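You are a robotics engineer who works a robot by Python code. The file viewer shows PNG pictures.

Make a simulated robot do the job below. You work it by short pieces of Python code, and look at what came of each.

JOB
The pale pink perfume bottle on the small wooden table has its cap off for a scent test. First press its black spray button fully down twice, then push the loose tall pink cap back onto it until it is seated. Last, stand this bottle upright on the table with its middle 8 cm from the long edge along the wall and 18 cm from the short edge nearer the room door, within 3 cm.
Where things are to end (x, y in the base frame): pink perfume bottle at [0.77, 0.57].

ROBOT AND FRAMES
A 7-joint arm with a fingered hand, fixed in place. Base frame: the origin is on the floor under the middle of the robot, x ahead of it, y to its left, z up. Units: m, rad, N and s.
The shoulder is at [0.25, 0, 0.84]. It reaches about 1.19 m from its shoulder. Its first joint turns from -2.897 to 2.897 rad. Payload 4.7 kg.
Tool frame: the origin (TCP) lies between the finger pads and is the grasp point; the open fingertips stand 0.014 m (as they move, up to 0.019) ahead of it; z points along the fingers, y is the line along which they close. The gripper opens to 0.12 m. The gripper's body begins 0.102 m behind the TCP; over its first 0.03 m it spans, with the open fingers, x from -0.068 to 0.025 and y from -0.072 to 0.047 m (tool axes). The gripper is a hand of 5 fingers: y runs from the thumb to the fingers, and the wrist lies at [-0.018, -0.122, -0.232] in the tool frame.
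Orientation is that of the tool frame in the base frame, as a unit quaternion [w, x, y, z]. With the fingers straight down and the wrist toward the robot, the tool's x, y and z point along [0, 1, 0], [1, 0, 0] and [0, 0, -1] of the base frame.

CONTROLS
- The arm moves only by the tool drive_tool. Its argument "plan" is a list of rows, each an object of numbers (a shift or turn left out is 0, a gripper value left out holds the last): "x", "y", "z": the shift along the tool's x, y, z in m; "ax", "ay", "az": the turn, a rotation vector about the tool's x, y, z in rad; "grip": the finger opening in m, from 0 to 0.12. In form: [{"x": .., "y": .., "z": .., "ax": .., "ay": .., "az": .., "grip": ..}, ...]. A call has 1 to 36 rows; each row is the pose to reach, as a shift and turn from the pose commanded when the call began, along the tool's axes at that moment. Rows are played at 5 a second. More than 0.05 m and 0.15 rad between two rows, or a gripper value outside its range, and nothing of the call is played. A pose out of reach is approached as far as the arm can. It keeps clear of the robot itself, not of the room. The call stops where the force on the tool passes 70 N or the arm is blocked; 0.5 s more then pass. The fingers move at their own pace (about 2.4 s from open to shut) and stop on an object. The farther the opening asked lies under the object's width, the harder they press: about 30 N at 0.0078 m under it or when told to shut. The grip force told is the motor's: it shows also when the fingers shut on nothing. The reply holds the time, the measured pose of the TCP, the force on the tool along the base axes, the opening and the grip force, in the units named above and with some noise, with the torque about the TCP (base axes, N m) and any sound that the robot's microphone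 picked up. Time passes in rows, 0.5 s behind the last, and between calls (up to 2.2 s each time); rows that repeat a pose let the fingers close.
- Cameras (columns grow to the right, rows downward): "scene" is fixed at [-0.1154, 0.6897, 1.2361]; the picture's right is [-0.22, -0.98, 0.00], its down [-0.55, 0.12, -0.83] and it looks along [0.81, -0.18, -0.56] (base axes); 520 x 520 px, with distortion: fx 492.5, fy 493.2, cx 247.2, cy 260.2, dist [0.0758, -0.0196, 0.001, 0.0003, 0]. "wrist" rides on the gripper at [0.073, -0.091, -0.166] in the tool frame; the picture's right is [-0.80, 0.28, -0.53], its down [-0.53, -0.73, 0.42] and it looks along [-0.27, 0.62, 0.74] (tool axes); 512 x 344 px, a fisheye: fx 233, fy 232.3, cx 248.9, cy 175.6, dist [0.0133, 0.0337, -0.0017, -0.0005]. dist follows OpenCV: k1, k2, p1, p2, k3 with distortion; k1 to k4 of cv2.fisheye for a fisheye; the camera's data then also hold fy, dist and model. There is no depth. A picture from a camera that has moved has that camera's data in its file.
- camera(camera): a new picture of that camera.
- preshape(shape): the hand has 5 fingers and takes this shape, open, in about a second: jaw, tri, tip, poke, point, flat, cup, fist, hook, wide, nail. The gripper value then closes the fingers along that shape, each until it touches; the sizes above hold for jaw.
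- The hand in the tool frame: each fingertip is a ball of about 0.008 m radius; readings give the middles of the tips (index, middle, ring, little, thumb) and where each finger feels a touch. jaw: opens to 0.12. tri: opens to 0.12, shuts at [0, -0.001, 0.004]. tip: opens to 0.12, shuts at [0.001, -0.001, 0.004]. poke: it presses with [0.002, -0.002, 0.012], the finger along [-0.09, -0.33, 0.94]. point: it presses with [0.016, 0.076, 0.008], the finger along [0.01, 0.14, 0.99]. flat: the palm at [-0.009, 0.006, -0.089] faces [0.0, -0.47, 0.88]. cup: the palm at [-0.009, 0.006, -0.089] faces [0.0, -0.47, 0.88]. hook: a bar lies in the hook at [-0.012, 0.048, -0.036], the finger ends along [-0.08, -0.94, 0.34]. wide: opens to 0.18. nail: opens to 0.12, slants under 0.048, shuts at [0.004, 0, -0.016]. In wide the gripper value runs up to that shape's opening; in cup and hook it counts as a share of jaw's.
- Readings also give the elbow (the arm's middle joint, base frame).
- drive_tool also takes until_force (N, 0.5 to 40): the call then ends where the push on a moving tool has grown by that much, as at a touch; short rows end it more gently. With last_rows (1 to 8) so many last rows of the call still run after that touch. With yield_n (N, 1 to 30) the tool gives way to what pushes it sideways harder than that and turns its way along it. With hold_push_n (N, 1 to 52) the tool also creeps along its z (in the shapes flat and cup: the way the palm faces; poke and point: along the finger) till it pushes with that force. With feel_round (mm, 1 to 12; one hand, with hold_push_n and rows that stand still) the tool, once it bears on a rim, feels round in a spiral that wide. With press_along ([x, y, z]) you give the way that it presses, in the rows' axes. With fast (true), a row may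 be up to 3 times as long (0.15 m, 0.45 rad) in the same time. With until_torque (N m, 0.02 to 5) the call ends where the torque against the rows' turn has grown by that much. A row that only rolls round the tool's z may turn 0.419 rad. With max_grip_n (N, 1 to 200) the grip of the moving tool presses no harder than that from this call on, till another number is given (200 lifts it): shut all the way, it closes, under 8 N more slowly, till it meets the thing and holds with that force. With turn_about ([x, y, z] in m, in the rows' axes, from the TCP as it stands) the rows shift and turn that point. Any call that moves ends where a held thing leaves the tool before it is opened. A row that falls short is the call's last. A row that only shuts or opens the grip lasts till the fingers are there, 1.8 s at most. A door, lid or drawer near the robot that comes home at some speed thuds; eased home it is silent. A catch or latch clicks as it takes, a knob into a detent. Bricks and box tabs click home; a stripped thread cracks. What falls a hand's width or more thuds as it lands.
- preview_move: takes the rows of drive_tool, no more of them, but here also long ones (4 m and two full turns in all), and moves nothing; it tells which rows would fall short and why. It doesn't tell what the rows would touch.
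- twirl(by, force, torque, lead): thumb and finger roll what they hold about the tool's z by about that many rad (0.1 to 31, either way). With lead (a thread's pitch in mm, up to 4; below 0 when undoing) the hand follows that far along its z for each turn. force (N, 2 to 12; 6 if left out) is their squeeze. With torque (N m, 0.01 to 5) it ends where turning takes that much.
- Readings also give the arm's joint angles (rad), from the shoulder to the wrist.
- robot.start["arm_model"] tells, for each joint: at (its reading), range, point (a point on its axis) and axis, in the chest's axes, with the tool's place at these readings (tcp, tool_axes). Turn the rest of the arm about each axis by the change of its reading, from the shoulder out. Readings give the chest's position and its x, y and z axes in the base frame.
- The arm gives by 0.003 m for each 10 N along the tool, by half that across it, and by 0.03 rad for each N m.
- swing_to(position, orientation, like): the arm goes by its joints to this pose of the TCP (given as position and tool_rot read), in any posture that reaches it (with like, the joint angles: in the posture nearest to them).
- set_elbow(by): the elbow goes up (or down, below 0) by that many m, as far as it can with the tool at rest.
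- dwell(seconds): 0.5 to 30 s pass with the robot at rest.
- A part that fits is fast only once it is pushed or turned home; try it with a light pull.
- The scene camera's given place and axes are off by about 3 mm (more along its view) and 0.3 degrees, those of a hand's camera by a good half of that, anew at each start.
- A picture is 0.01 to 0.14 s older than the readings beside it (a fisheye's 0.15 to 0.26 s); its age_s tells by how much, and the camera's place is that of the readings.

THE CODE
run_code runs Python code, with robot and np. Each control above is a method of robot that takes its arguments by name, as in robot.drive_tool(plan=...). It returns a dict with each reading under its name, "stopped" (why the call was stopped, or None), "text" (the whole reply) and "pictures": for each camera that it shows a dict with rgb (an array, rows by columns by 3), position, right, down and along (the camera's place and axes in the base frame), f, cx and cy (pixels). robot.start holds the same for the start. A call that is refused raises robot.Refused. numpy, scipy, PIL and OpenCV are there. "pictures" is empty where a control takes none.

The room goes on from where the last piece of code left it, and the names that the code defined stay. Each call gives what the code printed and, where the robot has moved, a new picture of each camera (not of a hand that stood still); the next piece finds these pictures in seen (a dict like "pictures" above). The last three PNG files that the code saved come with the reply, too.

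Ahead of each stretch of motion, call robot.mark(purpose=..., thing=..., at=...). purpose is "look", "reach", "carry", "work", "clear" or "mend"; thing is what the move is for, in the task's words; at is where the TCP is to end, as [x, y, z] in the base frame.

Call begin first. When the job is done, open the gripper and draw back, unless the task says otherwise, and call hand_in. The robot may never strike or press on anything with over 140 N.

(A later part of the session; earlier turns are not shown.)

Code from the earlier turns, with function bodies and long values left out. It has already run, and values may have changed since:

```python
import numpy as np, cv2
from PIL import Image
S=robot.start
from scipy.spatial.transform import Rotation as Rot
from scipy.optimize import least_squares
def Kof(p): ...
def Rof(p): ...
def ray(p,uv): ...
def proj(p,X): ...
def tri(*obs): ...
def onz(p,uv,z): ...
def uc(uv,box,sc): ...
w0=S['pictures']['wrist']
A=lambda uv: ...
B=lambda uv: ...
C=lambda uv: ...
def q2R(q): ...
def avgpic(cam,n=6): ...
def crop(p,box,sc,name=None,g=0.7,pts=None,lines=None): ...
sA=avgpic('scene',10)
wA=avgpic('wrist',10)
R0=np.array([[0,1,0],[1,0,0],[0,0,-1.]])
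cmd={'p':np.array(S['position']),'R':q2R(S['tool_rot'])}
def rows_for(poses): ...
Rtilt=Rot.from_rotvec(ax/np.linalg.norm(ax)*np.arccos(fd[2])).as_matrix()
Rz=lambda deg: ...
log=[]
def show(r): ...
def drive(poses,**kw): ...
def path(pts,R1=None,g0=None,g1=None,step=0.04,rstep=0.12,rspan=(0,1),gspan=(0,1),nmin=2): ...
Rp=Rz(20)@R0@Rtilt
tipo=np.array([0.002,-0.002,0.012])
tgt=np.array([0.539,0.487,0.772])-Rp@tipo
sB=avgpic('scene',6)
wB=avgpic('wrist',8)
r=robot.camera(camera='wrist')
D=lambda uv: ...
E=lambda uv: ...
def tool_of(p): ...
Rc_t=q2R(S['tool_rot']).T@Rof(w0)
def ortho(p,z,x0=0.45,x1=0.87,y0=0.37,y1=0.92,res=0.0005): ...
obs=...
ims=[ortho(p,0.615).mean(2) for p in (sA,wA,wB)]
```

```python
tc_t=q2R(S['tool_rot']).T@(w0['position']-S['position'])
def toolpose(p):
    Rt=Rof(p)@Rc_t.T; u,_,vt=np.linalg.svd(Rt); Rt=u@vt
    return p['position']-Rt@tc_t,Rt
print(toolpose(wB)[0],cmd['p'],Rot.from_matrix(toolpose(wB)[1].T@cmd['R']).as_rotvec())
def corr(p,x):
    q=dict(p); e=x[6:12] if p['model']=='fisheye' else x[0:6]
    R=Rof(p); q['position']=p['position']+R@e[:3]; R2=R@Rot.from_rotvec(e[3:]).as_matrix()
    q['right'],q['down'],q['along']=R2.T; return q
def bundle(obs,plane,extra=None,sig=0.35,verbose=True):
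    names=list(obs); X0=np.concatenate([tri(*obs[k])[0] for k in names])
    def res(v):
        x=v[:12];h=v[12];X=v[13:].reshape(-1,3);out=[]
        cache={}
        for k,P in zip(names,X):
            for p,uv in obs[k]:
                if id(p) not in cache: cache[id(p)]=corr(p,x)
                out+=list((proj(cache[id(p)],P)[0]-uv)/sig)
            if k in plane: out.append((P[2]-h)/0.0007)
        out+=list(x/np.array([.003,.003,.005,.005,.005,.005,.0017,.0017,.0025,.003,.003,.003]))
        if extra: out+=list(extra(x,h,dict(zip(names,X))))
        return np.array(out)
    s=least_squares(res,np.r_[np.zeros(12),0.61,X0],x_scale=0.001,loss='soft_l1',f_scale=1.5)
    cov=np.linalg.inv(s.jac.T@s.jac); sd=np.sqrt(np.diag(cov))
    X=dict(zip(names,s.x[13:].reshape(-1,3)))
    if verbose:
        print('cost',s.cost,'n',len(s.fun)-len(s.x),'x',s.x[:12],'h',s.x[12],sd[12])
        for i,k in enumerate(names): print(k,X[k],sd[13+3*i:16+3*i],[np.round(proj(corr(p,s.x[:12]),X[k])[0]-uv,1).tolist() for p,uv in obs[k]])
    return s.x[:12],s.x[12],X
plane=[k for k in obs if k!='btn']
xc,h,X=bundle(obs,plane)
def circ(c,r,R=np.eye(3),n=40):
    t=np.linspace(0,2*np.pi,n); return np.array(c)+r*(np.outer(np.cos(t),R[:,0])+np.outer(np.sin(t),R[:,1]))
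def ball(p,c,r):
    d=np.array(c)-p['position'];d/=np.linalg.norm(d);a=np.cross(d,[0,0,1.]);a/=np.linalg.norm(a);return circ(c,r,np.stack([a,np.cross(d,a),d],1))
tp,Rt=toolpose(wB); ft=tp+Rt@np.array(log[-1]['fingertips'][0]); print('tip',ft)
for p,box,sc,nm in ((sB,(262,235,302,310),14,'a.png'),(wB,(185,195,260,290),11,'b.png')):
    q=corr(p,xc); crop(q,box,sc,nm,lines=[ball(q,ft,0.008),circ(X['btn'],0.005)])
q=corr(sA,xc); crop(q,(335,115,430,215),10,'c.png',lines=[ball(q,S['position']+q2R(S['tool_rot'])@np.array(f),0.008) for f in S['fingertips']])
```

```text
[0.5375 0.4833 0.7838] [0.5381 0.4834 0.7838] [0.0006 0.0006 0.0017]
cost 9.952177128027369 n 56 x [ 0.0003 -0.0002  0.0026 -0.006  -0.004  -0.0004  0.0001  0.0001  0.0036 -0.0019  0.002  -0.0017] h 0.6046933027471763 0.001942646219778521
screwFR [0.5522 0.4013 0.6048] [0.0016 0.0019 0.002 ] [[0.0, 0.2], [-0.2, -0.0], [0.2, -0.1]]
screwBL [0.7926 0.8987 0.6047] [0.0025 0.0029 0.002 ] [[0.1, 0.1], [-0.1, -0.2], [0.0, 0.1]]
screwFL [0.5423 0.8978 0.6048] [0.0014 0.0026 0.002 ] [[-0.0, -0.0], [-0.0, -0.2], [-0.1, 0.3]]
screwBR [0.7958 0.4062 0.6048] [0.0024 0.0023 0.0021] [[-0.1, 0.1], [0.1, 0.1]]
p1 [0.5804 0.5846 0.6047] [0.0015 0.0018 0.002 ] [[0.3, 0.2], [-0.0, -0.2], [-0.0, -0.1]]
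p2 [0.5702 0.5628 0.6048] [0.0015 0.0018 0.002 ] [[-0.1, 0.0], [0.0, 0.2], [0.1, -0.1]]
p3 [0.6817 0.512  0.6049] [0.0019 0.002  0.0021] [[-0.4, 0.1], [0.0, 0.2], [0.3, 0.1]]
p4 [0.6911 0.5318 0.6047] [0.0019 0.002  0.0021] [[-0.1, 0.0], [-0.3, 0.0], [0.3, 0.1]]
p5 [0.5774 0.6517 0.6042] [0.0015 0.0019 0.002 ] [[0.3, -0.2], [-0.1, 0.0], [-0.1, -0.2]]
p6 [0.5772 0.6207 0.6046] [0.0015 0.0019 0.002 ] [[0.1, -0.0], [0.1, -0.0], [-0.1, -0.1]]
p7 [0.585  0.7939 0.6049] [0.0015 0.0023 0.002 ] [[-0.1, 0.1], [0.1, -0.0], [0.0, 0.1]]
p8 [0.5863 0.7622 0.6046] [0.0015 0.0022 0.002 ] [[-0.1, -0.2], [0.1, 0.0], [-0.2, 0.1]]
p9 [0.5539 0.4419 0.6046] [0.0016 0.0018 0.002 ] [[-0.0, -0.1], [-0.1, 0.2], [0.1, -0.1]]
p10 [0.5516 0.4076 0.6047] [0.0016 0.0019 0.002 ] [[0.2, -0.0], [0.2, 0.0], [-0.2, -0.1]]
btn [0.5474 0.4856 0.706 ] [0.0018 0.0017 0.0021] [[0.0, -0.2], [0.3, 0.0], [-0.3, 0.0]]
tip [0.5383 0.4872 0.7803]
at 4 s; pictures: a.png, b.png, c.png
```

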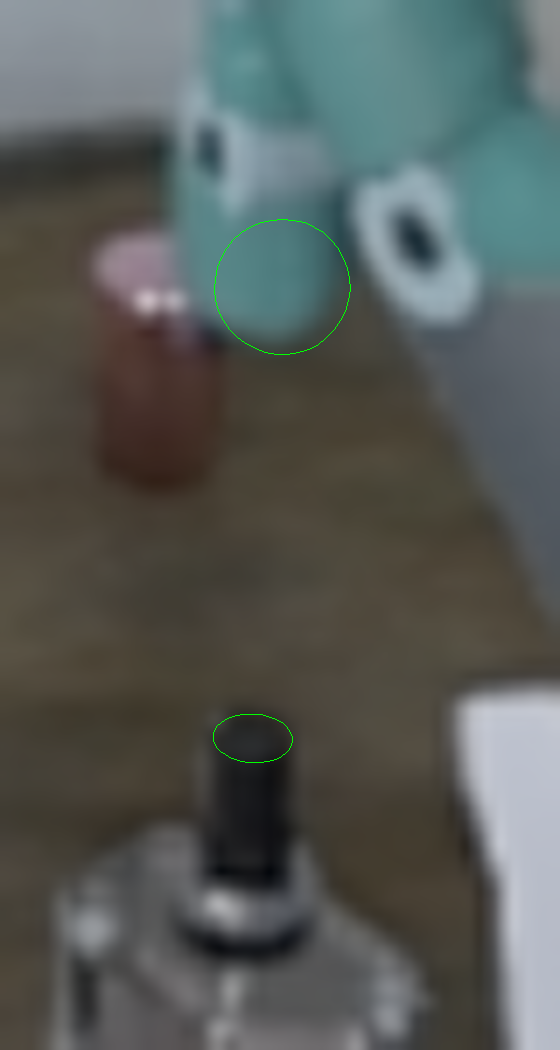

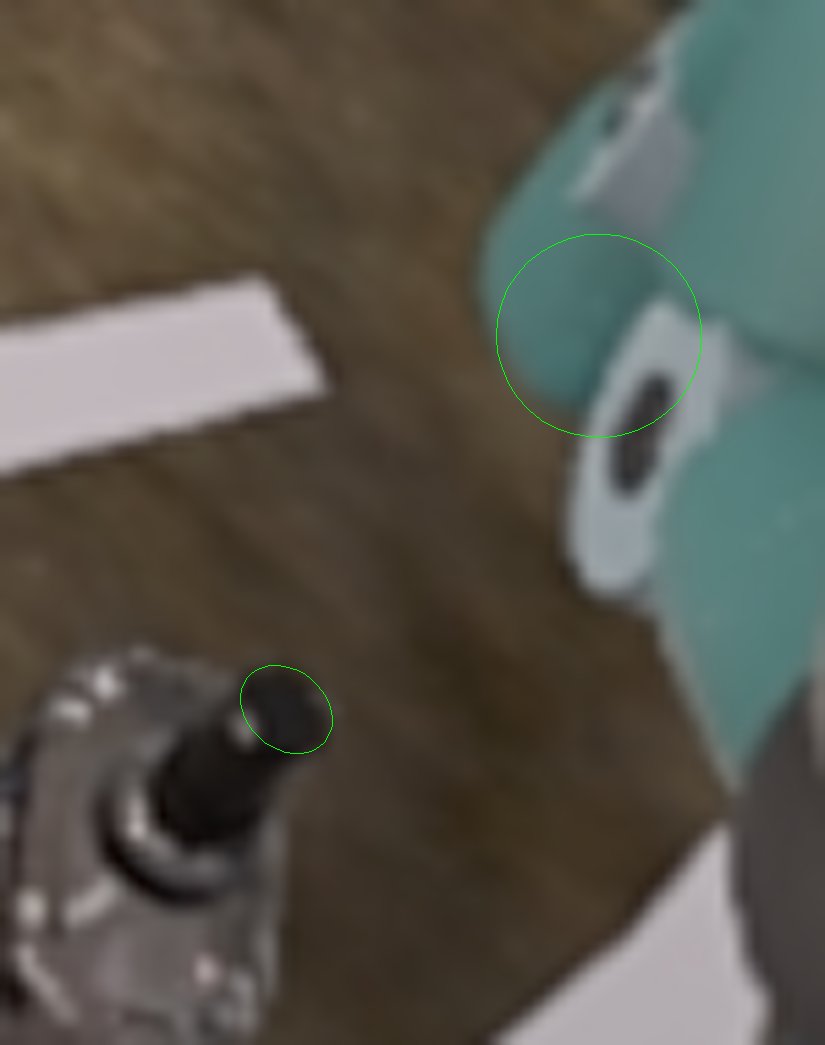

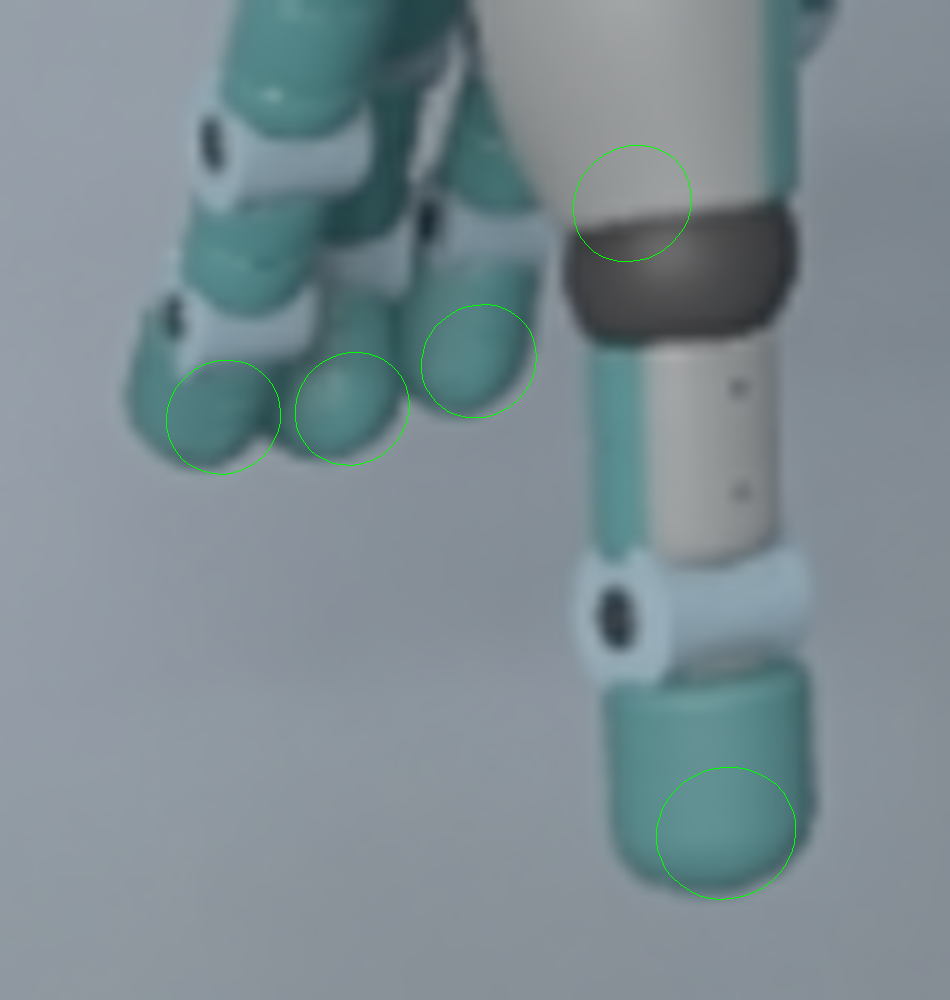

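```python
q=corr(wA,xc); Rs=q2R(S['tool_rot'])
crop(q,(235,135,315,200),12,'a.png',lines=[ball(q,S['position']+Rs@np.array(f),0.008) for f in S['fingertips']])
crop(q,(185,265,265,335),12,'b.png',lines=[ball(q,S['position']+Rs@np.array(f),0.008) for f in S['fingertips']])
crop(wB,(215,190,260,240),20,'c.png')
```

```text
at 4 s; pictures: a.png, b.png, c.png
```

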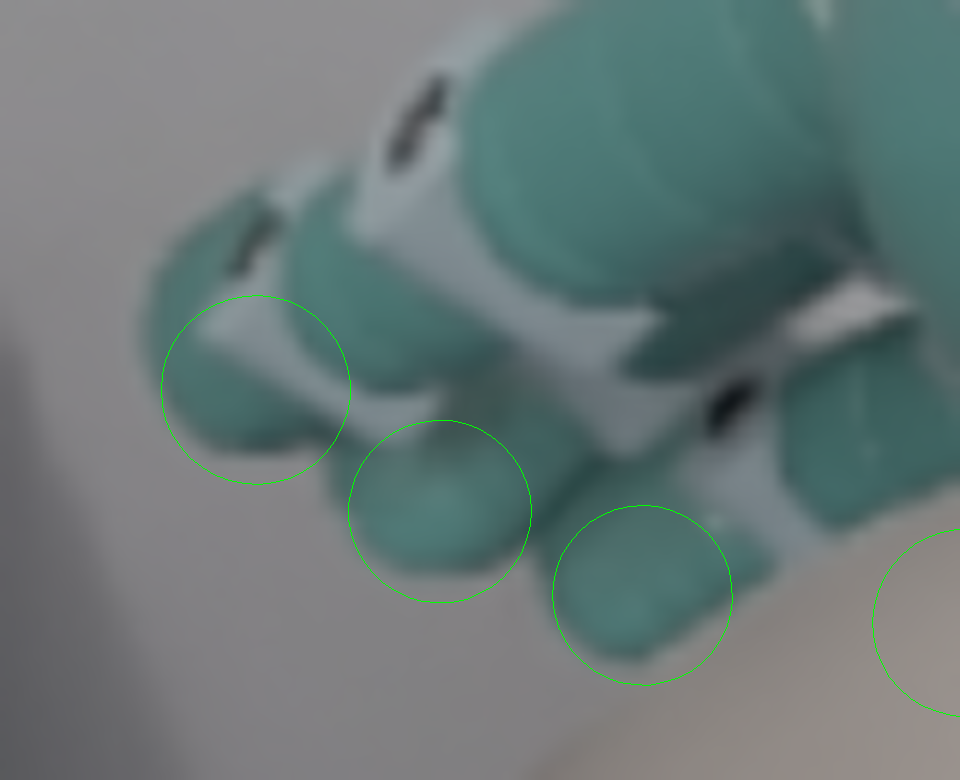

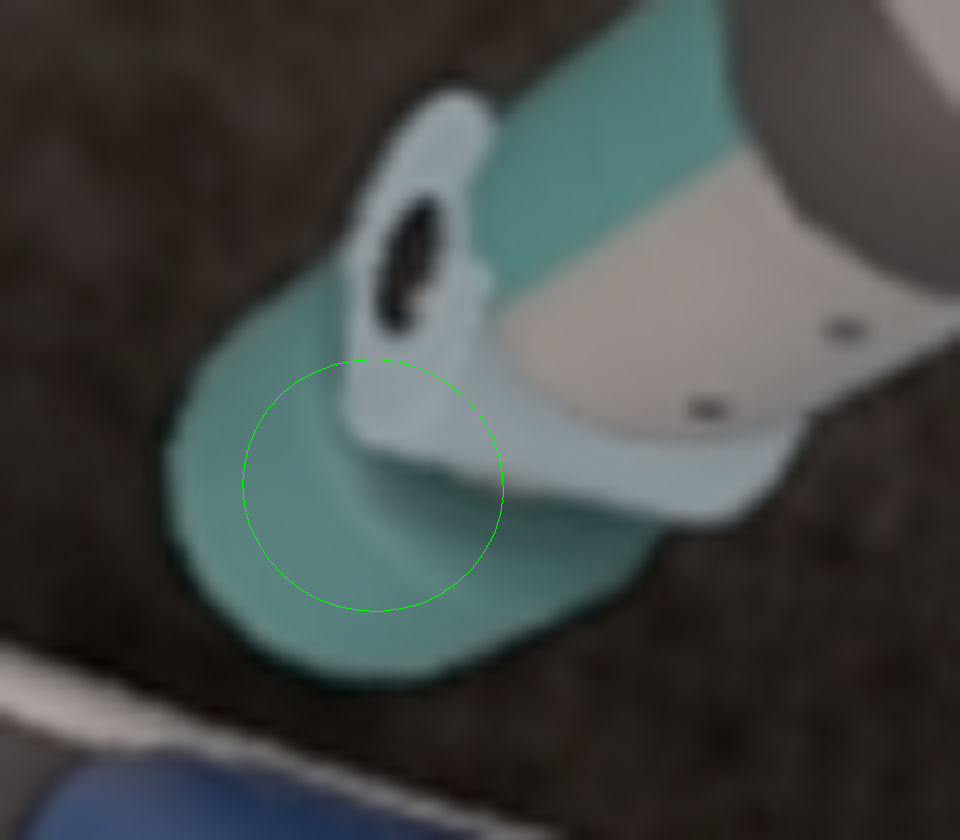

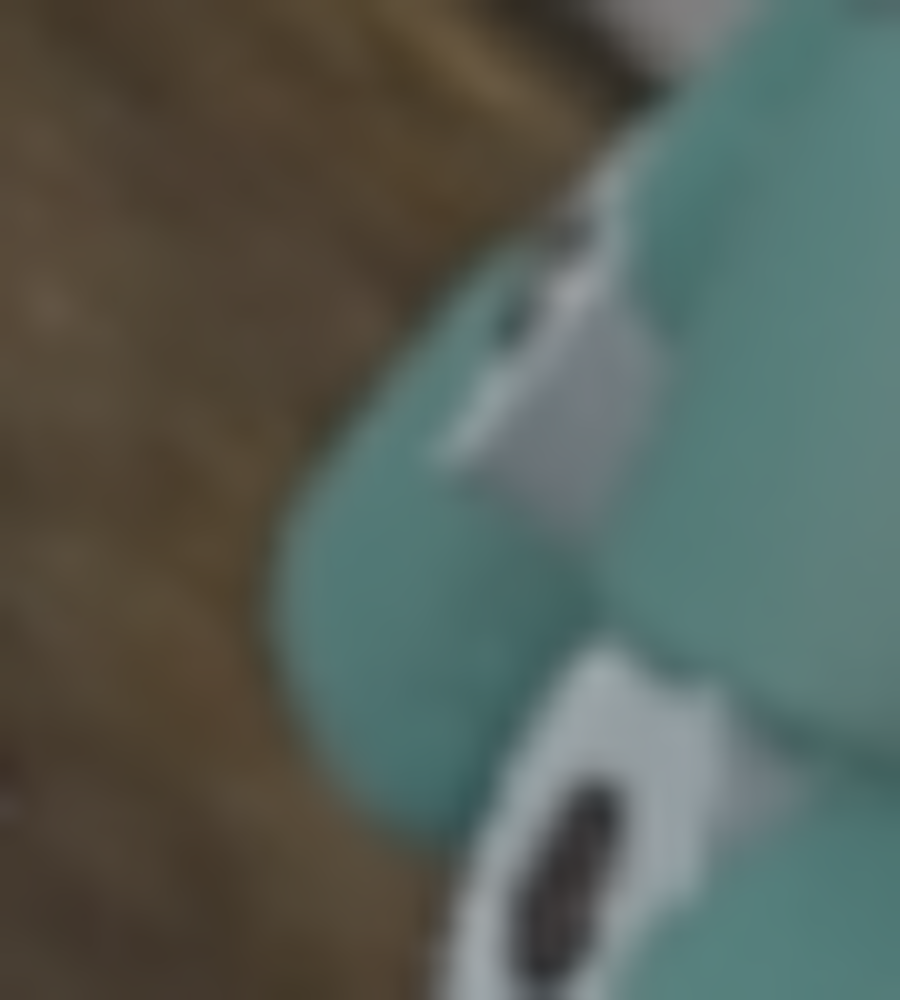

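```python
P0=np.array(S['position'])
def T0(f,dy=0): return P0+Rs@(np.array(f)+[0,dy,0])
F=S['fingertips']
def extra(x,h,X):
    o=[]
    s=corr(sA,x); w=corr(wA,x)
    o.append((proj(s,T0(F[4],-0.001))[0][0]-uc((710,820),(335,115),10)[0])/0.6)
    o+=list((proj(s,T0(F[0],0.002))[0]-uc((198,402),(335,115),10))/0.8)
    o+=list((proj(s,T0(F[1],0.002))[0]-uc((338,397),(335,115),10))/0.8)
    o+=list((proj(s,T0(F[2],0.002))[0]-uc((464,352),(335,115),10))/0.8)
    ftv=tp+Rt@(np.array(log[0]['fingertips'][0])+[0,0.002,0])
    o+=list((proj(s,ftv)[0]-uc((255,268),(262,235),14))/0.7)
    o+=list((proj(w,T0(F[0],0.002))[0]-uc((245,355),(235,135),12))/1.2)
    o+=list((proj(w,T0(F[1],0.002))[0]-uc((428,480),(235,135),12))/1.2)
    o+=list((proj(corr(wB,x),ftv)[0]-uc((590,300),(185,195),11))/1.2)
    return o
xc,h,X=bundle(obs,plane,extra); print(np.round(extra(xc,h,X),1))
```

```text
cost 12.250037722221487 n 71 x [ 0.0016  0.0008  0.0026 -0.0052 -0.0033  0.0009  0.0008  0.0011  0.0029 -0.0031  0.0035 -0.0008] h 0.6045572440241698 0.0013702723081041185
screwFR [0.5514 0.3996 0.6046] [0.0013 0.0008 0.0015] [[0.0, 0.2], [-0.2, -0.0], [0.2, -0.1]]
screwBL [0.7929 0.8967 0.6046] [0.0023 0.0021 0.0015] [[0.1, 0.1], [-0.0, -0.3], [0.0, 0.0]]
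screwFL [0.5424 0.8962 0.6047] [0.0013 0.0019 0.0014] [[-0.1, -0.1], [0.0, -0.2], [-0.1, 0.3]]
screwBR [0.7953 0.4041 0.6046] [0.0022 0.0011 0.0015] [[-0.1, 0.0], [0.1, 0.1]]
p1 [0.5799 0.5829 0.6046] [0.0013 0.0009 0.0015] [[0.3, 0.2], [-0.0, -0.2], [-0.0, -0.1]]
p2 [0.5697 0.5611 0.6046] [0.0013 0.0008 0.0015] [[-0.1, 0.0], [0.0, 0.2], [0.1, -0.1]]
p3 [0.6812 0.5101 0.6047] [0.0017 0.0009 0.0015] [[-0.4, 0.1], [0.0, 0.2], [0.2, 0.1]]
p4 [0.6906 0.5299 0.6045] [0.0018 0.0009 0.0015] [[-0.1, -0.0], [-0.3, 0.0], [0.3, 0.1]]
p5 [0.577  0.65   0.6041] [0.0013 0.0011 0.0015] [[0.3, -0.2], [-0.1, 0.0], [-0.1, -0.2]]
p6 [0.5768 0.619  0.6045] [0.0013 0.001  0.0015] [[0.1, -0.0], [0.1, -0.0], [-0.1, -0.1]]
p7 [0.5849 0.7922 0.6048] [0.0014 0.0016 0.0014] [[-0.1, 0.1], [0.2, -0.0], [-0.0, 0.1]]
p8 [0.5861 0.7606 0.6045] [0.0014 0.0014 0.0015] [[-0.1, -0.3], [0.1, 0.1], [-0.2, 0.1]]
p9 [0.5532 0.4402 0.6044] [0.0013 0.0007 0.0015] [[-0.0, -0.1], [-0.1, 0.2], [0.1, -0.1]]
p10 [0.5508 0.4059 0.6046] [0.0013 0.0008 0.0015] [[0.2, -0.1], [0.1, -0.0], [-0.2, -0.1]]
btn [0.5468 0.484  0.7058] [0.0016 0.0006 0.0018] [[-0.0, -0.2], [0.4, 0.0], [-0.3, 0.0]]
[ 0.6  0.7  0.7 -0.8  0.3 -0.8 -0.1  0.2  0.3  0.3  0.2  0.3 -0.   0.3 -0.3]
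at 4 s; pictures: none, as the robot has not moved
```

```python
btn=X['btn'].copy()
def tipto(z,xy=None):
    xy=pxy if xy is None else xy
    return np.array([xy[0],xy[1],z])-Rp@tipo
pxy=np.array([0.5464,0.484])
tgt=tipto(0.714)
robot.mark(purpose='reach',thing='black spray button',at=[float(x) for x in tgt])
r=drive(path([tipto(0.745),tgt],step=0.02))
sC=avgpic('scene',6); wC=avgpic('wrist',6)
tpC,RtC=toolpose(wC); ft=tpC+RtC@np.array(r['fingertips'][0]); print(tpC,cmd['p'],'tip',ft)
for p,box,sc,nm in ((sC,(255,255,305,325),14,'a.png'),(wC,(195,190,265,280),11,'b.png')):
    q=corr(p,xc); crop(q,box,sc,nm,lines=[ball(q,ft,0.008),circ(X['btn'],0.005)])
```

```text
time: 5.6
position: [0.5465, 0.4814, 0.7245]
tool_rot: [0.058, 0.564, 0.807, 0.166]
contact_force: [0.5, -0.9, 0.4]
ft_torque: [-0.01, 0.0, 0.02]
finger_gap: 0.0
finger_force: 0.0
shape: poke
fingertips: [[0.0031, 0.0008, 0.0043], [-0.0101, -0.0046, -0.0561], [-0.0295, -0.0092, -0.0663], [-0.0441, -0.0098, -0.0723], [0.0068, -0.0028, -0.0493]]
joint angles: [-1.244, -0.222, 0.892, 1.901, -1.866, 0.689, 2.588]
elbow: [0.2931, 0.1231, 1.2425]
joints allow a turn about the tool's z of: [1.745, -0.698]
chest position: [0.2493, -0.0006, 0.8396]
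chest axes: [[1.0, 0.0, -0.0001], [0.0, 1.0, -0.0001], [0.0001, 0.0001, 1.0]]
[0.5457 0.4793 0.7245] [0.5455 0.4804 0.7258] tip [0.5466 0.4832 0.721 ]
at 6 s; pictures: scene, wrist, a.png, b.png
```

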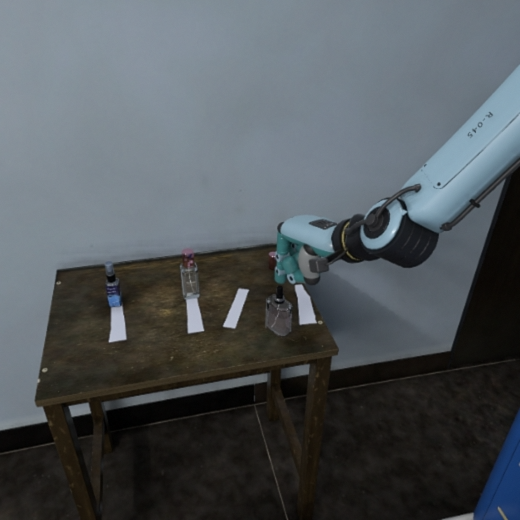

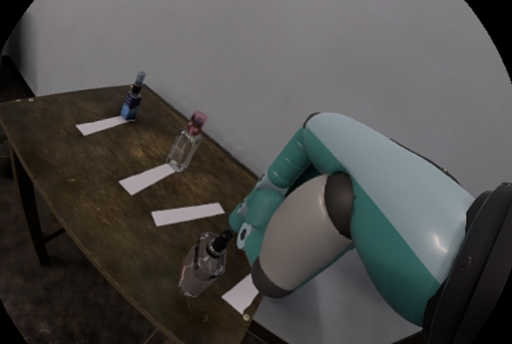

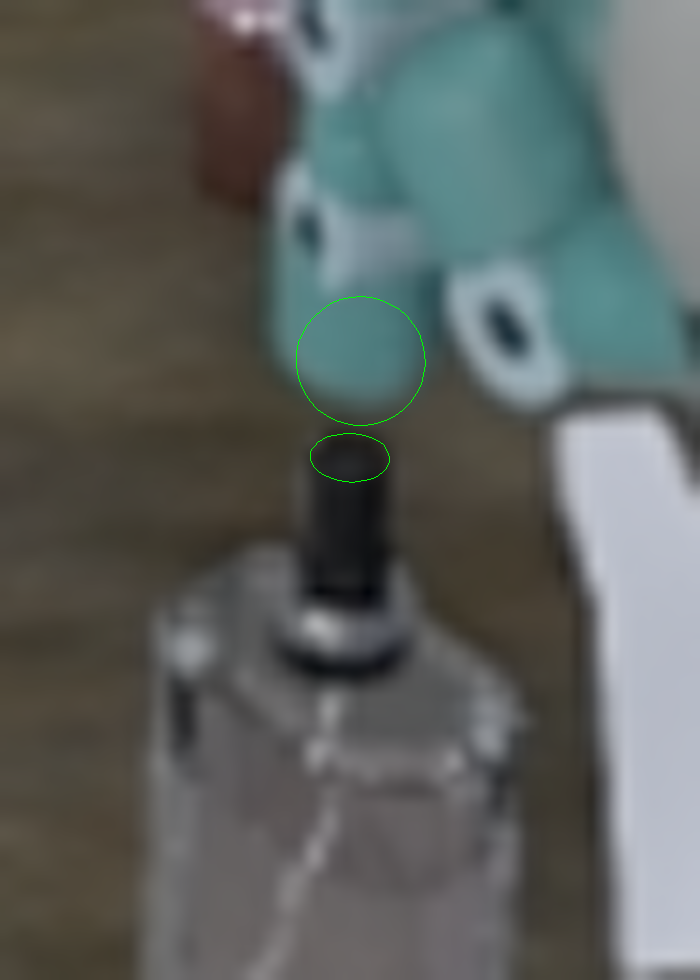

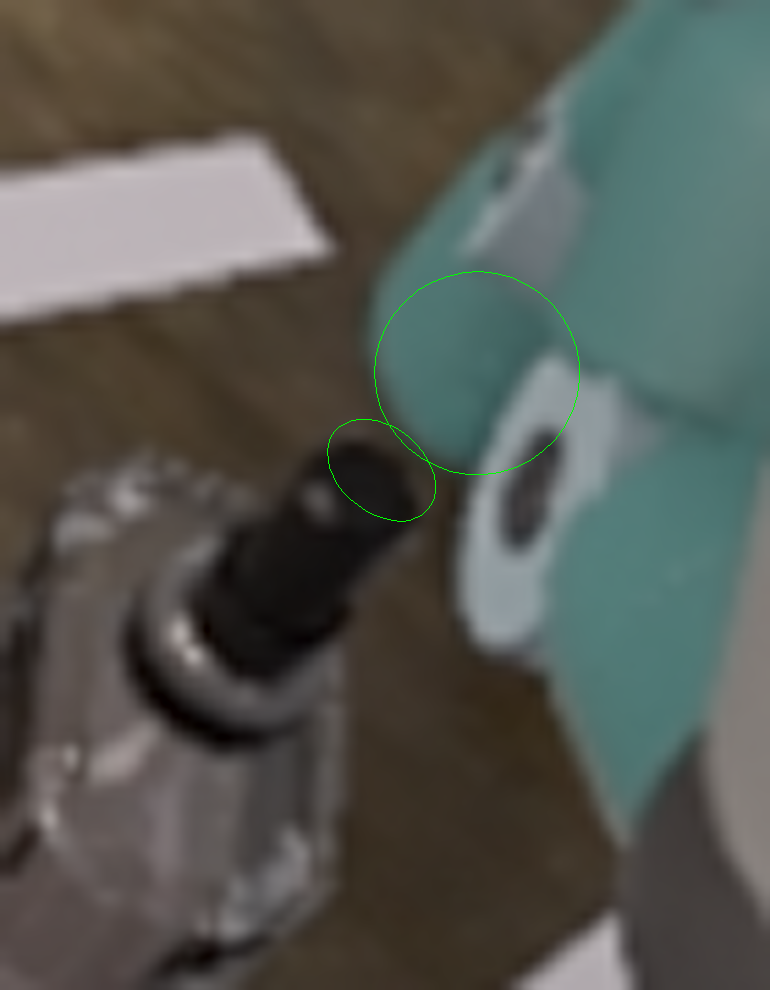

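```python
print(q2R(r['tool_rot']).T@(wC['position']-r['position']), Rot.from_matrix(RtC.T@q2R(r['tool_rot'])).as_rotvec())
print(seen['wrist']['position'],wC['position'],r['pictures'].keys())
q=corr(wC,xc)
crop(q,(10,70,280,335),5,'a.png',pts=[X[k] for k in X])
crop(q,(195,218,245,268),20,'b.png',g=0.5)
crop(wB,(185,245,225,285),25,'c.png',g=0.5)
```

```text
[ 0.0714 -0.0905 -0.1663] [-0.0012  0.0035 -0.0005]
[0.3937 0.4861 0.857 ] [0.3937 0.4861 0.857 ] dict_keys([])
at 6 s; pictures: a.png, b.png, c.png
```

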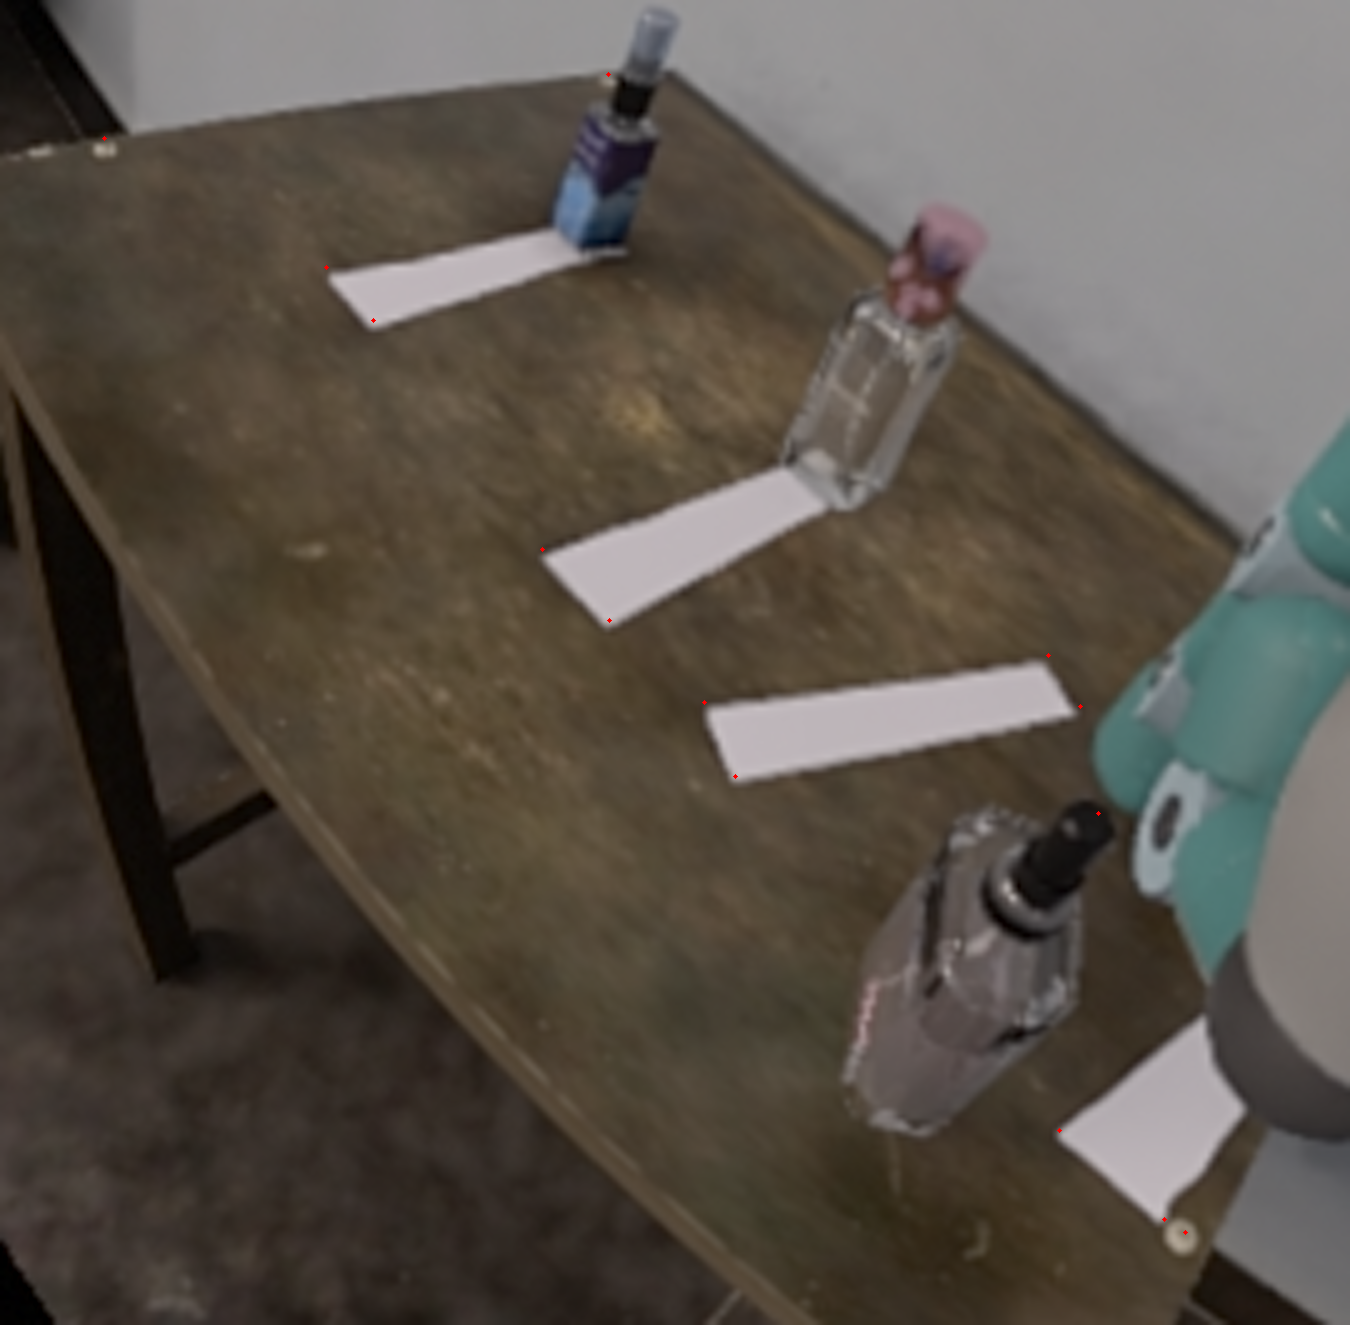

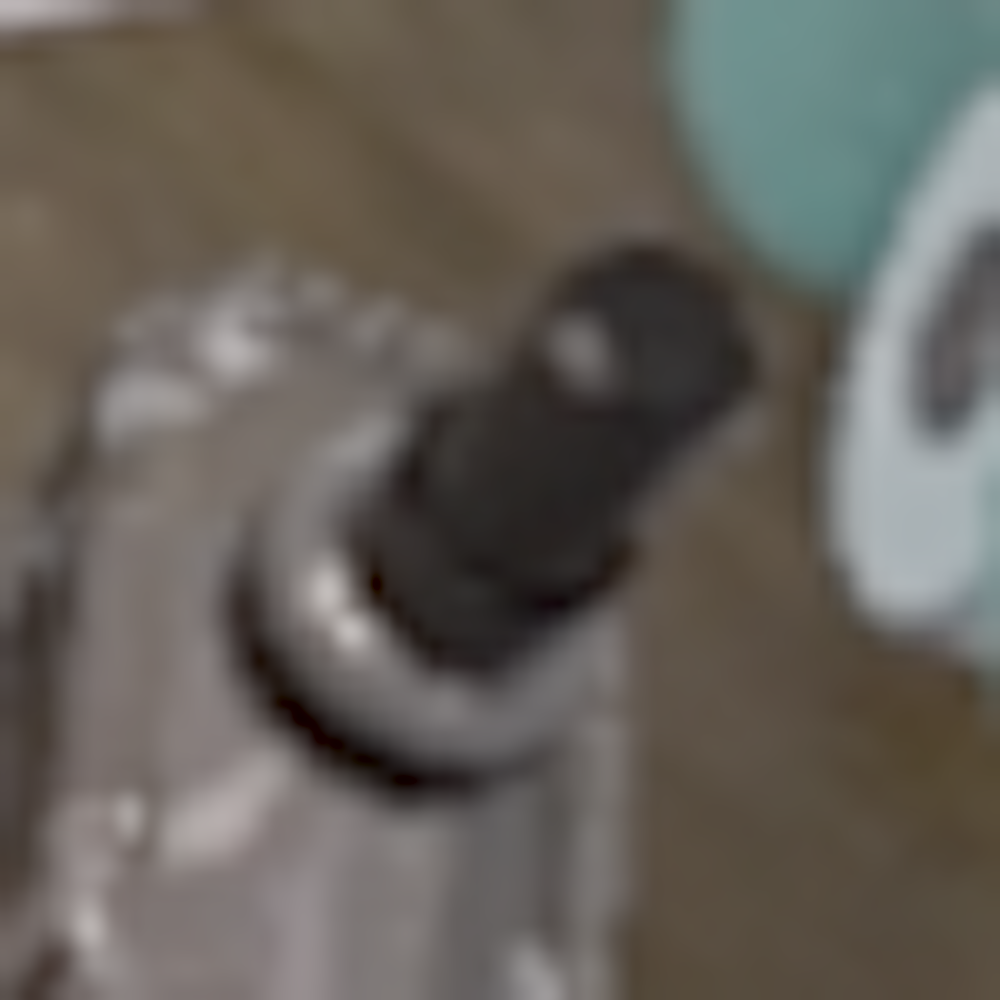

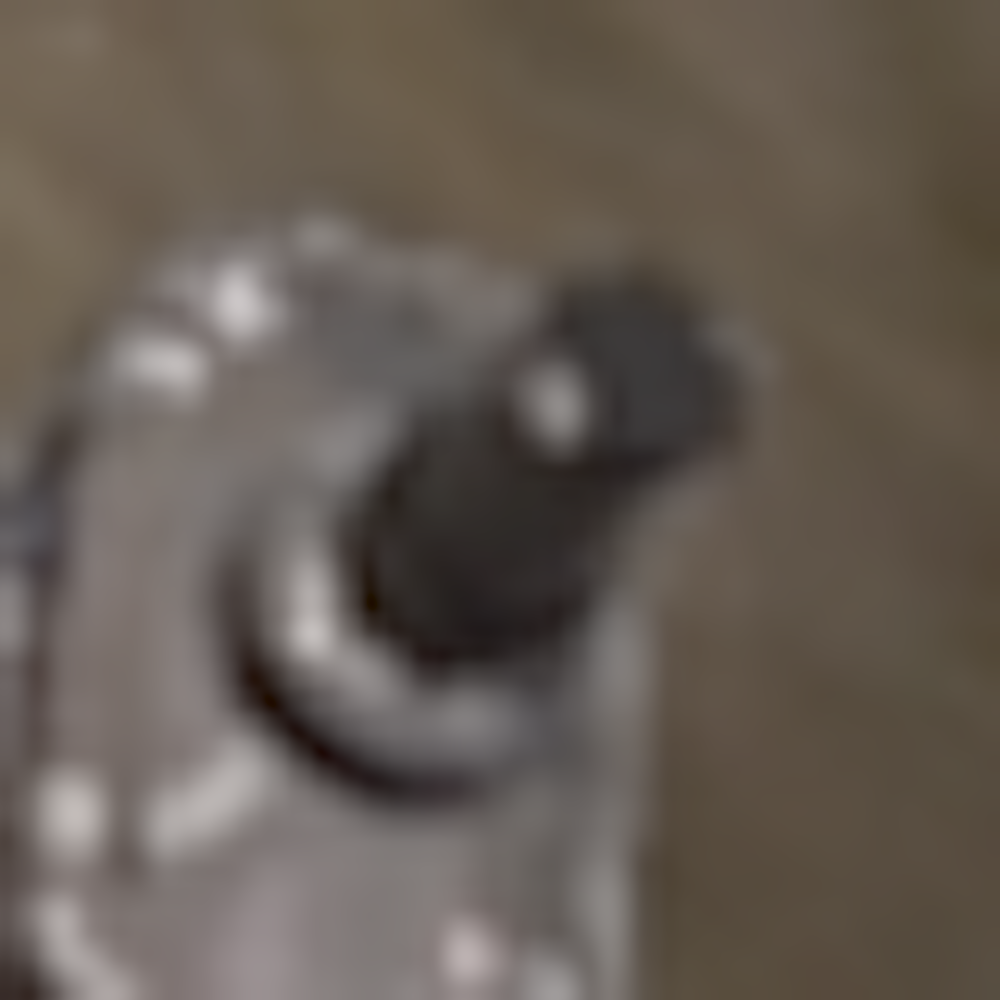

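```python
from scipy.ndimage import map_coordinates, gaussian_filter
def rays(p,uv):
    a=np.array(uv,float).reshape(-1,1,2)
    n=(cv2.fisheye.undistortPoints if p['model']=='fisheye' else cv2.undistortPoints)(a,Kof(p),np.array(p['dist'],float)).reshape(-1,2)
    return np.c_[n,np.ones(len(n))]@Rof(p).T
def gray(p): return np.asarray(p['rgb'],float).mean(2)
def match(ref,tgt,P,rad=0.011,zz=None):
    """ref, tgt: corrected cams; P: point on the table; gives uv in tgt of the ref's point P, and the score"""
    g=np.arange(-rad,rad+1e-9,0.0007); a,b=np.meshgrid(g,g); m=a**2+b**2<=rad**2
    Q=np.c_[P[0]+a[m],P[1]+b[m],np.full(m.sum(),P[2])]
    ur=proj(ref,Q); ut=proj(tgt,Q); H,W=gray(tgt).shape
    if ut.min()<4 or ut[:,0].max()>W-5 or ut[:,1].max()>H-5: return None,0
    t=map_coordinates(gaussian_filter(gray(ref),0.6),ur.T[::-1],order=3); t=(t-t.mean())/t.std()
    G=gaussian_filter(gray(tgt),0.6)
    def sc(d,o=1):
        s=map_coordinates(G,(ut+d).T[::-1],order=o); s=(s-s.mean())/s.std(); return s-t
    best=min(((np.mean(sc(np.array([i,j]))**2),(i,j)) for i in range(-3,4) for j in range(-3,4)))
    s=least_squares(lambda d:sc(d),np.array(best[1],float)+0.01,diff_step=None,x_scale=1,method='lm')
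    return proj(tgt,P)[0]+s.x,1-np.mean(s.fun**2)/2
views={'s':sA,'A':wA,'B':wB,'C':wC}
WR=np.array([-0.018,-0.122,-0.232])
def truetool(p,e):
    t,R=toolpose(p); w=t+R@WR; R2=Rot.from_rotvec(e[3:]).as_matrix()@R
    return w+e[:3]-R2@WR,R2
def cam(name,par):
    p=views[name]
    if p['model']!='fisheye': return corr(p,par['x'])
    t,R=truetool(p,par['e'].get(name,np.zeros(6))); q=dict(p); q['position']=t+R@tc_t
    q['right'],q['down'],q['along']=(R@Rc_t).T
    return corr(q,par['x'])
par={'x':xc.copy(),'e':{}}
O={k:{'B':proj(cam('B',par),X[k])[0]} for k in plane if k!='screwBR'}
for k,uv in {'spot':D((384,597))[1],'spot2':D((975,1200))[1]}.items():
    O[k]={'B':np.array(uv)}; X[k]=onz(cam('B',par),uv,h)
def addview(n,ref='B',thr=0.9,skip=()):
    for k in O:
        if ref in O[k] and k in onplane and k not in skip:
            P=onz(cam(ref,par),O[k][ref],h)
            uv,s=match(cam(ref,par),cam(n,par),P)
            if uv is not None:
                print(n,k,np.round(uv-proj(cam(n,par),P)[0],2),round(s,3),end=' | ')
                if s>(thr if k[0]=='p' else 0.75): O[k][n]=uv
    print()
onplane=set(O)
for n in 'sAC': addview(n,skip=('screwBL',) if n=='C' else ())
O['screwBR']={'s':np.array(B((476,170))[1]),'A':np.array(C((1052,520))[1])}; onplane.add('screwBR')
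O['btn']={'s':np.array(uc((420,180),(250,275),14)),'A':np.array(uc((497,290),(120,170),18)),'B':np.array(uc((645,372),(185,245),25)),'C':np.array(uc((655,340),(195,218),20))}
# hand features: (camera view, hand view, point in the tool, uv, sigma)
pk=np.array([0.0031,0.0028,0.0043])
HF=[('s','A',np.array(F[4])+[0,-.001,0],uc((710,820),(335,115),10),(0.6,2.))]
HF+=[('s','A',np.array(F[i])+[0,.002,0],uc(u,(335,115),10),(0.8,0.8)) for i,u in enumerate([(198,402),(338,397),(464,352)])]
HF+=[('s','B',pk,uc((255,268),(262,235),14),(.7,.7)),('s','C',pk,uc((350,338),(255,255),14),(.7,.7))]
HF+=[('A','A',np.array(F[i])+[0,.002,0],uc(u,(235,135),12),(1.2,1.2)) for i,u in enumerate([(245,355),(428,480)])]
HF+=[('B','B',pk,uc((590,300),(185,195),11),(1.2,1.2))]
prior_pts={}
def solve(verbose=True):
    global h
    names=[k for k in O if len(O[k])>=2]; wv=[n for n in views if views[n]['model']=='fisheye']
    for k in names:
        if k not in X: X[k]=tri(*[(cam(n,par),uv) for n,uv in O[k].items()])[0]
    def unpack(v):
        return {'x':v[:12],'e':{n:v[13+6*i:19+6*i] for i,n in enumerate(wv)}},v[12],v[13+6*len(wv):].reshape(-1,3)
    idx={n:[i for i,k in enumerate(names) if n in O[k]] for n in views}
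    def res(v):
        pr,hh,XX=unpack(v); cs={n:cam(n,pr) for n in views}; out=[]
        for n in views:
            if idx[n]: out+=list(((proj(cs[n],XX[idx[n]])-np.array([O[names[i]][n] for i in idx[n]]))/np.array([0.22 if names[i] in onplane else 0.35 for i in idx[n]])[:,None]).ravel())
        out+=[(XX[i,2]-hh)/0.0005 for i,k in enumerate(names) if k in onplane]
        out+=list(pr['x']/np.array([.003,.003,.005,.005,.005,.005,.0017,.0017,.0025,.003,.003,.003]))
        for n in wv: out+=list(pr['e'][n]/np.array([.001]*3+[.004]*3))
        for c,n,pt,uv,sg in HF:
            t,R=truetool(views[n],pr['e'][n]); out+=list((proj(cs[c],t+R@pt)[0]-uv)/np.array(sg))
        for k,(val,sg) in prior_pts.items(): out+=list((XX[names.index(k)]-val)/sg)
        return np.array(out)
    v0=np.r_[par['x'],h,np.concatenate([par['e'].get(n,np.zeros(6)) for n in wv]),np.concatenate([X[k] for k in names])]
    s=least_squares(res,v0,x_scale=0.001,loss='soft_l1',f_scale=1.5,max_nfev=30)
    pr,h,XX=unpack(s.x); par.update(pr); X.update(zip(names,XX))
    sd=np.sqrt(np.diag(np.linalg.inv(s.jac.T@s.jac)))[13+6*len(wv):].reshape(-1,3)
    print('cost',round(s.cost,1),'dof',len(s.fun)-len(s.x),'h',round(h,4),'x',par['x'])
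    for n in wv: print(n,par['e'][n],'tcp',truetool(views[n],par['e'][n])[0],'given',toolpose(views[n])[0])
    for i,k in enumerate(names):
        if verbose or k not in onplane: print(k,X[k],sd[i],{n:np.round(proj(cam(n,par),X[k])[0]-uv,1).tolist() for n,uv in O[k].items()})
solve()
t,R=truetool(wC,par['e']['C']); print('ball',t+R@np.array([0.0029,0.0007,0.0044]))
```

```text
s screwFR [ 0.08 -0.42] 0.969 | s screwBL [-0.01  0.04] 0.91 | s screwFL [1.65 0.09] 0.832 | s p1 [-0.05 -0.1 ] 0.993 | s p2 [ 0.15 -0.11] 0.99 | s p3 [ 0.25 -0.4 ] 0.995 | s p4 [ 0.05 -0.43] 0.994 | s p5 [0.24 0.03] 0.992 | s p6 [ 0.27 -0.  ] 0.995 | s p7 [ 0.75 -0.01] 0.994 | s p8 [0.44 0.07] 0.994 | s p9 [-0.06 -0.31] 0.989 | s p10 [-0.01 -0.34] 0.975 | s spot [ 0.3 -0.1] 0.994 | s spot2 [-0.05 -0.19] 0.922 | 
A screwFR [ 0.42 -0.15] 0.967 | A screwBL [0.09 0.48] 0.949 | A screwFL [0.05 0.44] 0.99 | A p1 [-0.12 -0.21] 0.994 | A p2 [0.03 0.04] 0.989 | A p3 [ 0.2  -0.23] 0.993 | A p4 [ 0.17 -0.37] 0.995 | A p5 [-0.07  0.07] 0.991 | A p6 [0.06 0.17] 0.989 | A p7 [-0.08  0.26] 0.994 | A p8 [0.12 0.28] 0.995 | A p9 [ 0.05 -0.22] 0.988 | A p10 [ 0.35 -0.12] 0.979 | A spot [0.09 0.07] 0.969 | A spot2 [ 0.21 -0.12] 0.931 | 
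C screwFR [-0.66  0.7 ] 0.984 | C screwFL [0.14 2.53] 0.992 | C p1 [0.04 1.72] 0.999 | C p2 [-0.16  1.54] 0.999 | C p3 [-0.77  1.17] 0.991 | C p4 [-0.38  1.31] 0.998 | C p5 [0.03 1.94] 0.999 | C p6 [-0.02  1.82] 0.999 | C p7 [0.22 2.24] 0.996 | C p8 [0.06 2.21] 0.999 | C p9 [-0.42  0.87] 0.998 | C p10 [-0.59  0.73] 0.999 | C spot [0.46 2.28] 0.995 | C spot2 [-0.49  0.79] 0.971 | 
cost 15.5 dof 112 h 0.5999 x [ 0.0009  0.001  -0.0018 -0.0062 -0.003   0.001   0.0012  0.0015  0.0032 -0.0013  0.0031 -0.0013]
A [-0.     -0.0004  0.0001 -0.0004 -0.0003 -0.0017] tcp [0.446  0.3808 0.9577] given [0.4459 0.3815 0.9576]
B [ 0.      0.0008 -0.0011 -0.0042 -0.0015 -0.0005] tcp [0.5379 0.4833 0.7826] given [0.5375 0.4833 0.7838]
C [ 0.0001 -0.0002  0.001   0.0006 -0.001  -0.0005] tcp [0.5461 0.479  0.7257] given [0.5457 0.4793 0.7245]
screwFR [0.5549 0.3975 0.5999] [0.0022 0.0013 0.0024] {'B': [0.0, 0.0], 's': [0.0, 0.1], 'A': [-0.1, -0.0], 'C': [0.1, -0.0]}
screwBL [0.7977 0.8998 0.5997] [0.0038 0.0027 0.0024] {'B': [0.0, -0.1], 's': [0.2, 0.0], 'A': [-0.2, -0.3]}
screwFL [0.5441 0.8973 0.6001] [0.0027 0.0024 0.0024] {'B': [-0.0, 0.1], 's': [-0.1, -0.0], 'A': [0.1, 0.2], 'C': [0.0, -0.0]}
p1 [0.5833 0.5831 0.5997] [0.0024 0.0012 0.0024] {'B': [0.0, -0.1], 's': [0.1, -0.0], 'A': [0.2, 0.1], 'C': [-0.1, -0.1]}
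p2 [0.5728 0.561  0.5999] [0.0023 0.0012 0.0024] {'B': [-0.0, 0.0], 's': [-0.0, -0.0], 'A': [0.0, -0.1], 'C': [0.0, 0.1]}
p3 [0.686  0.5096 0.6   ] [0.0028 0.0013 0.0024] {'B': [-0.0, -0.0], 's': [-0.3, 0.1], 'A': [-0.1, 0.0], 'C': [0.3, 0.1]}
p4 [0.6957 0.5295 0.5999] [0.0028 0.0013 0.0024] {'B': [0.1, -0.0], 's': [-0.1, 0.1], 'A': [-0.0, 0.1], 'C': [0.0, 0.0]}
p5 [0.5796 0.6503 0.5999] [0.0024 0.0014 0.0024] {'B': [-0.0, 0.0], 's': [-0.0, -0.1], 'A': [0.1, -0.0], 'C': [-0.0, 0.0]}
p6 [0.5796 0.6192 0.5999] [0.0024 0.0013 0.0024] {'B': [-0.0, 0.1], 's': [-0.0, -0.1], 'A': [-0.0, -0.1], 'C': [-0.0, 0.1]}
p7 [0.5876 0.7937 0.6   ] [0.0026 0.0019 0.0024] {'B': [0.0, 0.0], 's': [-0.1, 0.0], 'A': [0.1, 0.0], 'C': [-0.1, 0.0]}
p8 [0.5888 0.7617 0.5998] [0.0026 0.0018 0.0024] {'B': [0.0, 0.0], 's': [0.0, -0.0], 'A': [-0.1, -0.1], 'C': [0.0, 0.0]}
p9 [0.5565 0.4388 0.5999] [0.0022 0.0012 0.0024] {'B': [-0.0, -0.0], 's': [0.1, 0.0], 'A': [0.1, 0.0], 'C': [-0.1, -0.0]}
p10 [0.5543 0.4039 0.5999] [0.0022 0.0013 0.0024] {'B': [0.0, 0.0], 's': [0.1, 0.0], 'A': [-0.1, -0.0], 'C': [0.0, -0.0]}
spot [0.5219 0.686  0.5998] [0.0023 0.0015 0.0023] {'B': [0.1, -0.0], 's': [0.1, 0.1], 'A': [-0.0, 0.0], 'C': [-0.0, -0.1]}
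spot2 [0.52   0.4395 0.5998] [0.0021 0.0012 0.0024] {'B': [-0.1, 0.0], 's': [0.1, -0.0], 'A': [-0.0, 0.0], 'C': [0.0, -0.1]}
screwBR [0.8003 0.4025 0.5999] [0.0033 0.0016 0.0024] {'s': [-0.1, -0.0], 'A': [0.0, 0.1]}
btn [0.5491 0.4835 0.7019] [0.0022 0.0011 0.0021] {'s': [-0.0, 0.1], 'A': [0.1, 0.1], 'B': [-0.2, 0.0], 'C': [0.2, -0.1]}
ball [0.5469 0.4828 0.7221]
at 6 s; pictures: none, as the robot has not moved
```

```python
pxy=pxy+np.array([0.0014,0.0007])
robot.mark(purpose='work',thing='black spray button',at=[float(x) for x in tipto(0.695)])
r=drive([(tipto(z),Rp) for z in (0.711,0.708,0.706,0.704,0.7025,0.701,0.6995,0.698,0.6965,0.695)],until_force=3)
def tipnow(r): return np.array(r['position'])+q2R(r['tool_rot'])@np.array(r['fingertips'][0])
print(tipnow(r))
wD=avgpic('wrist',4); sD=avgpic('scene',4)
crop(wD,(200,200,260,260),16,'a.png',g=0.5); crop(sD,(255,255,305,325),14,'b.png')
```

```text
time: 7.7
position: [0.548, 0.482, 0.7139]
tool_rot: [0.058, 0.564, 0.807, 0.166]
contact_force: [-0.2, 0.0, 2.3]
ft_torque: [0.01, -0.01, 0.0]
finger_gap: 0.0
finger_force: 0.1
shape: poke
fingertips: [[0.0029, 0.001, 0.0046], [-0.0101, -0.0046, -0.0561], [-0.0295, -0.0092, -0.0663], [-0.0441, -0.0098, -0.0723], [0.0068, -0.0028, -0.0493]]
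touch: [[0.0019, -0.002, 0.0103], -, -, -, -]
joint angles: [-1.241, -0.211, 0.92, 1.881, -1.89, 0.695, 2.618]
elbow: [0.2934, 0.1309, 1.2355]
joints allow a turn about the tool's z of: [1.745, -0.698]
chest position: [0.2492, -0.0006, 0.8396]
chest axes: [[1.0, 0.0, 0.0], [0.0, 1.0, -0.0001], [0.0, 0.0001, 1.0]]
stopped in row 8: the force on the tool changed by as much as was asked; the commanded pose now lies on the row's line, as far along as the tool got
[0.5491 0.4859 0.7102]
at 8 s; pictures: scene, wrist, a.png, b.png
```

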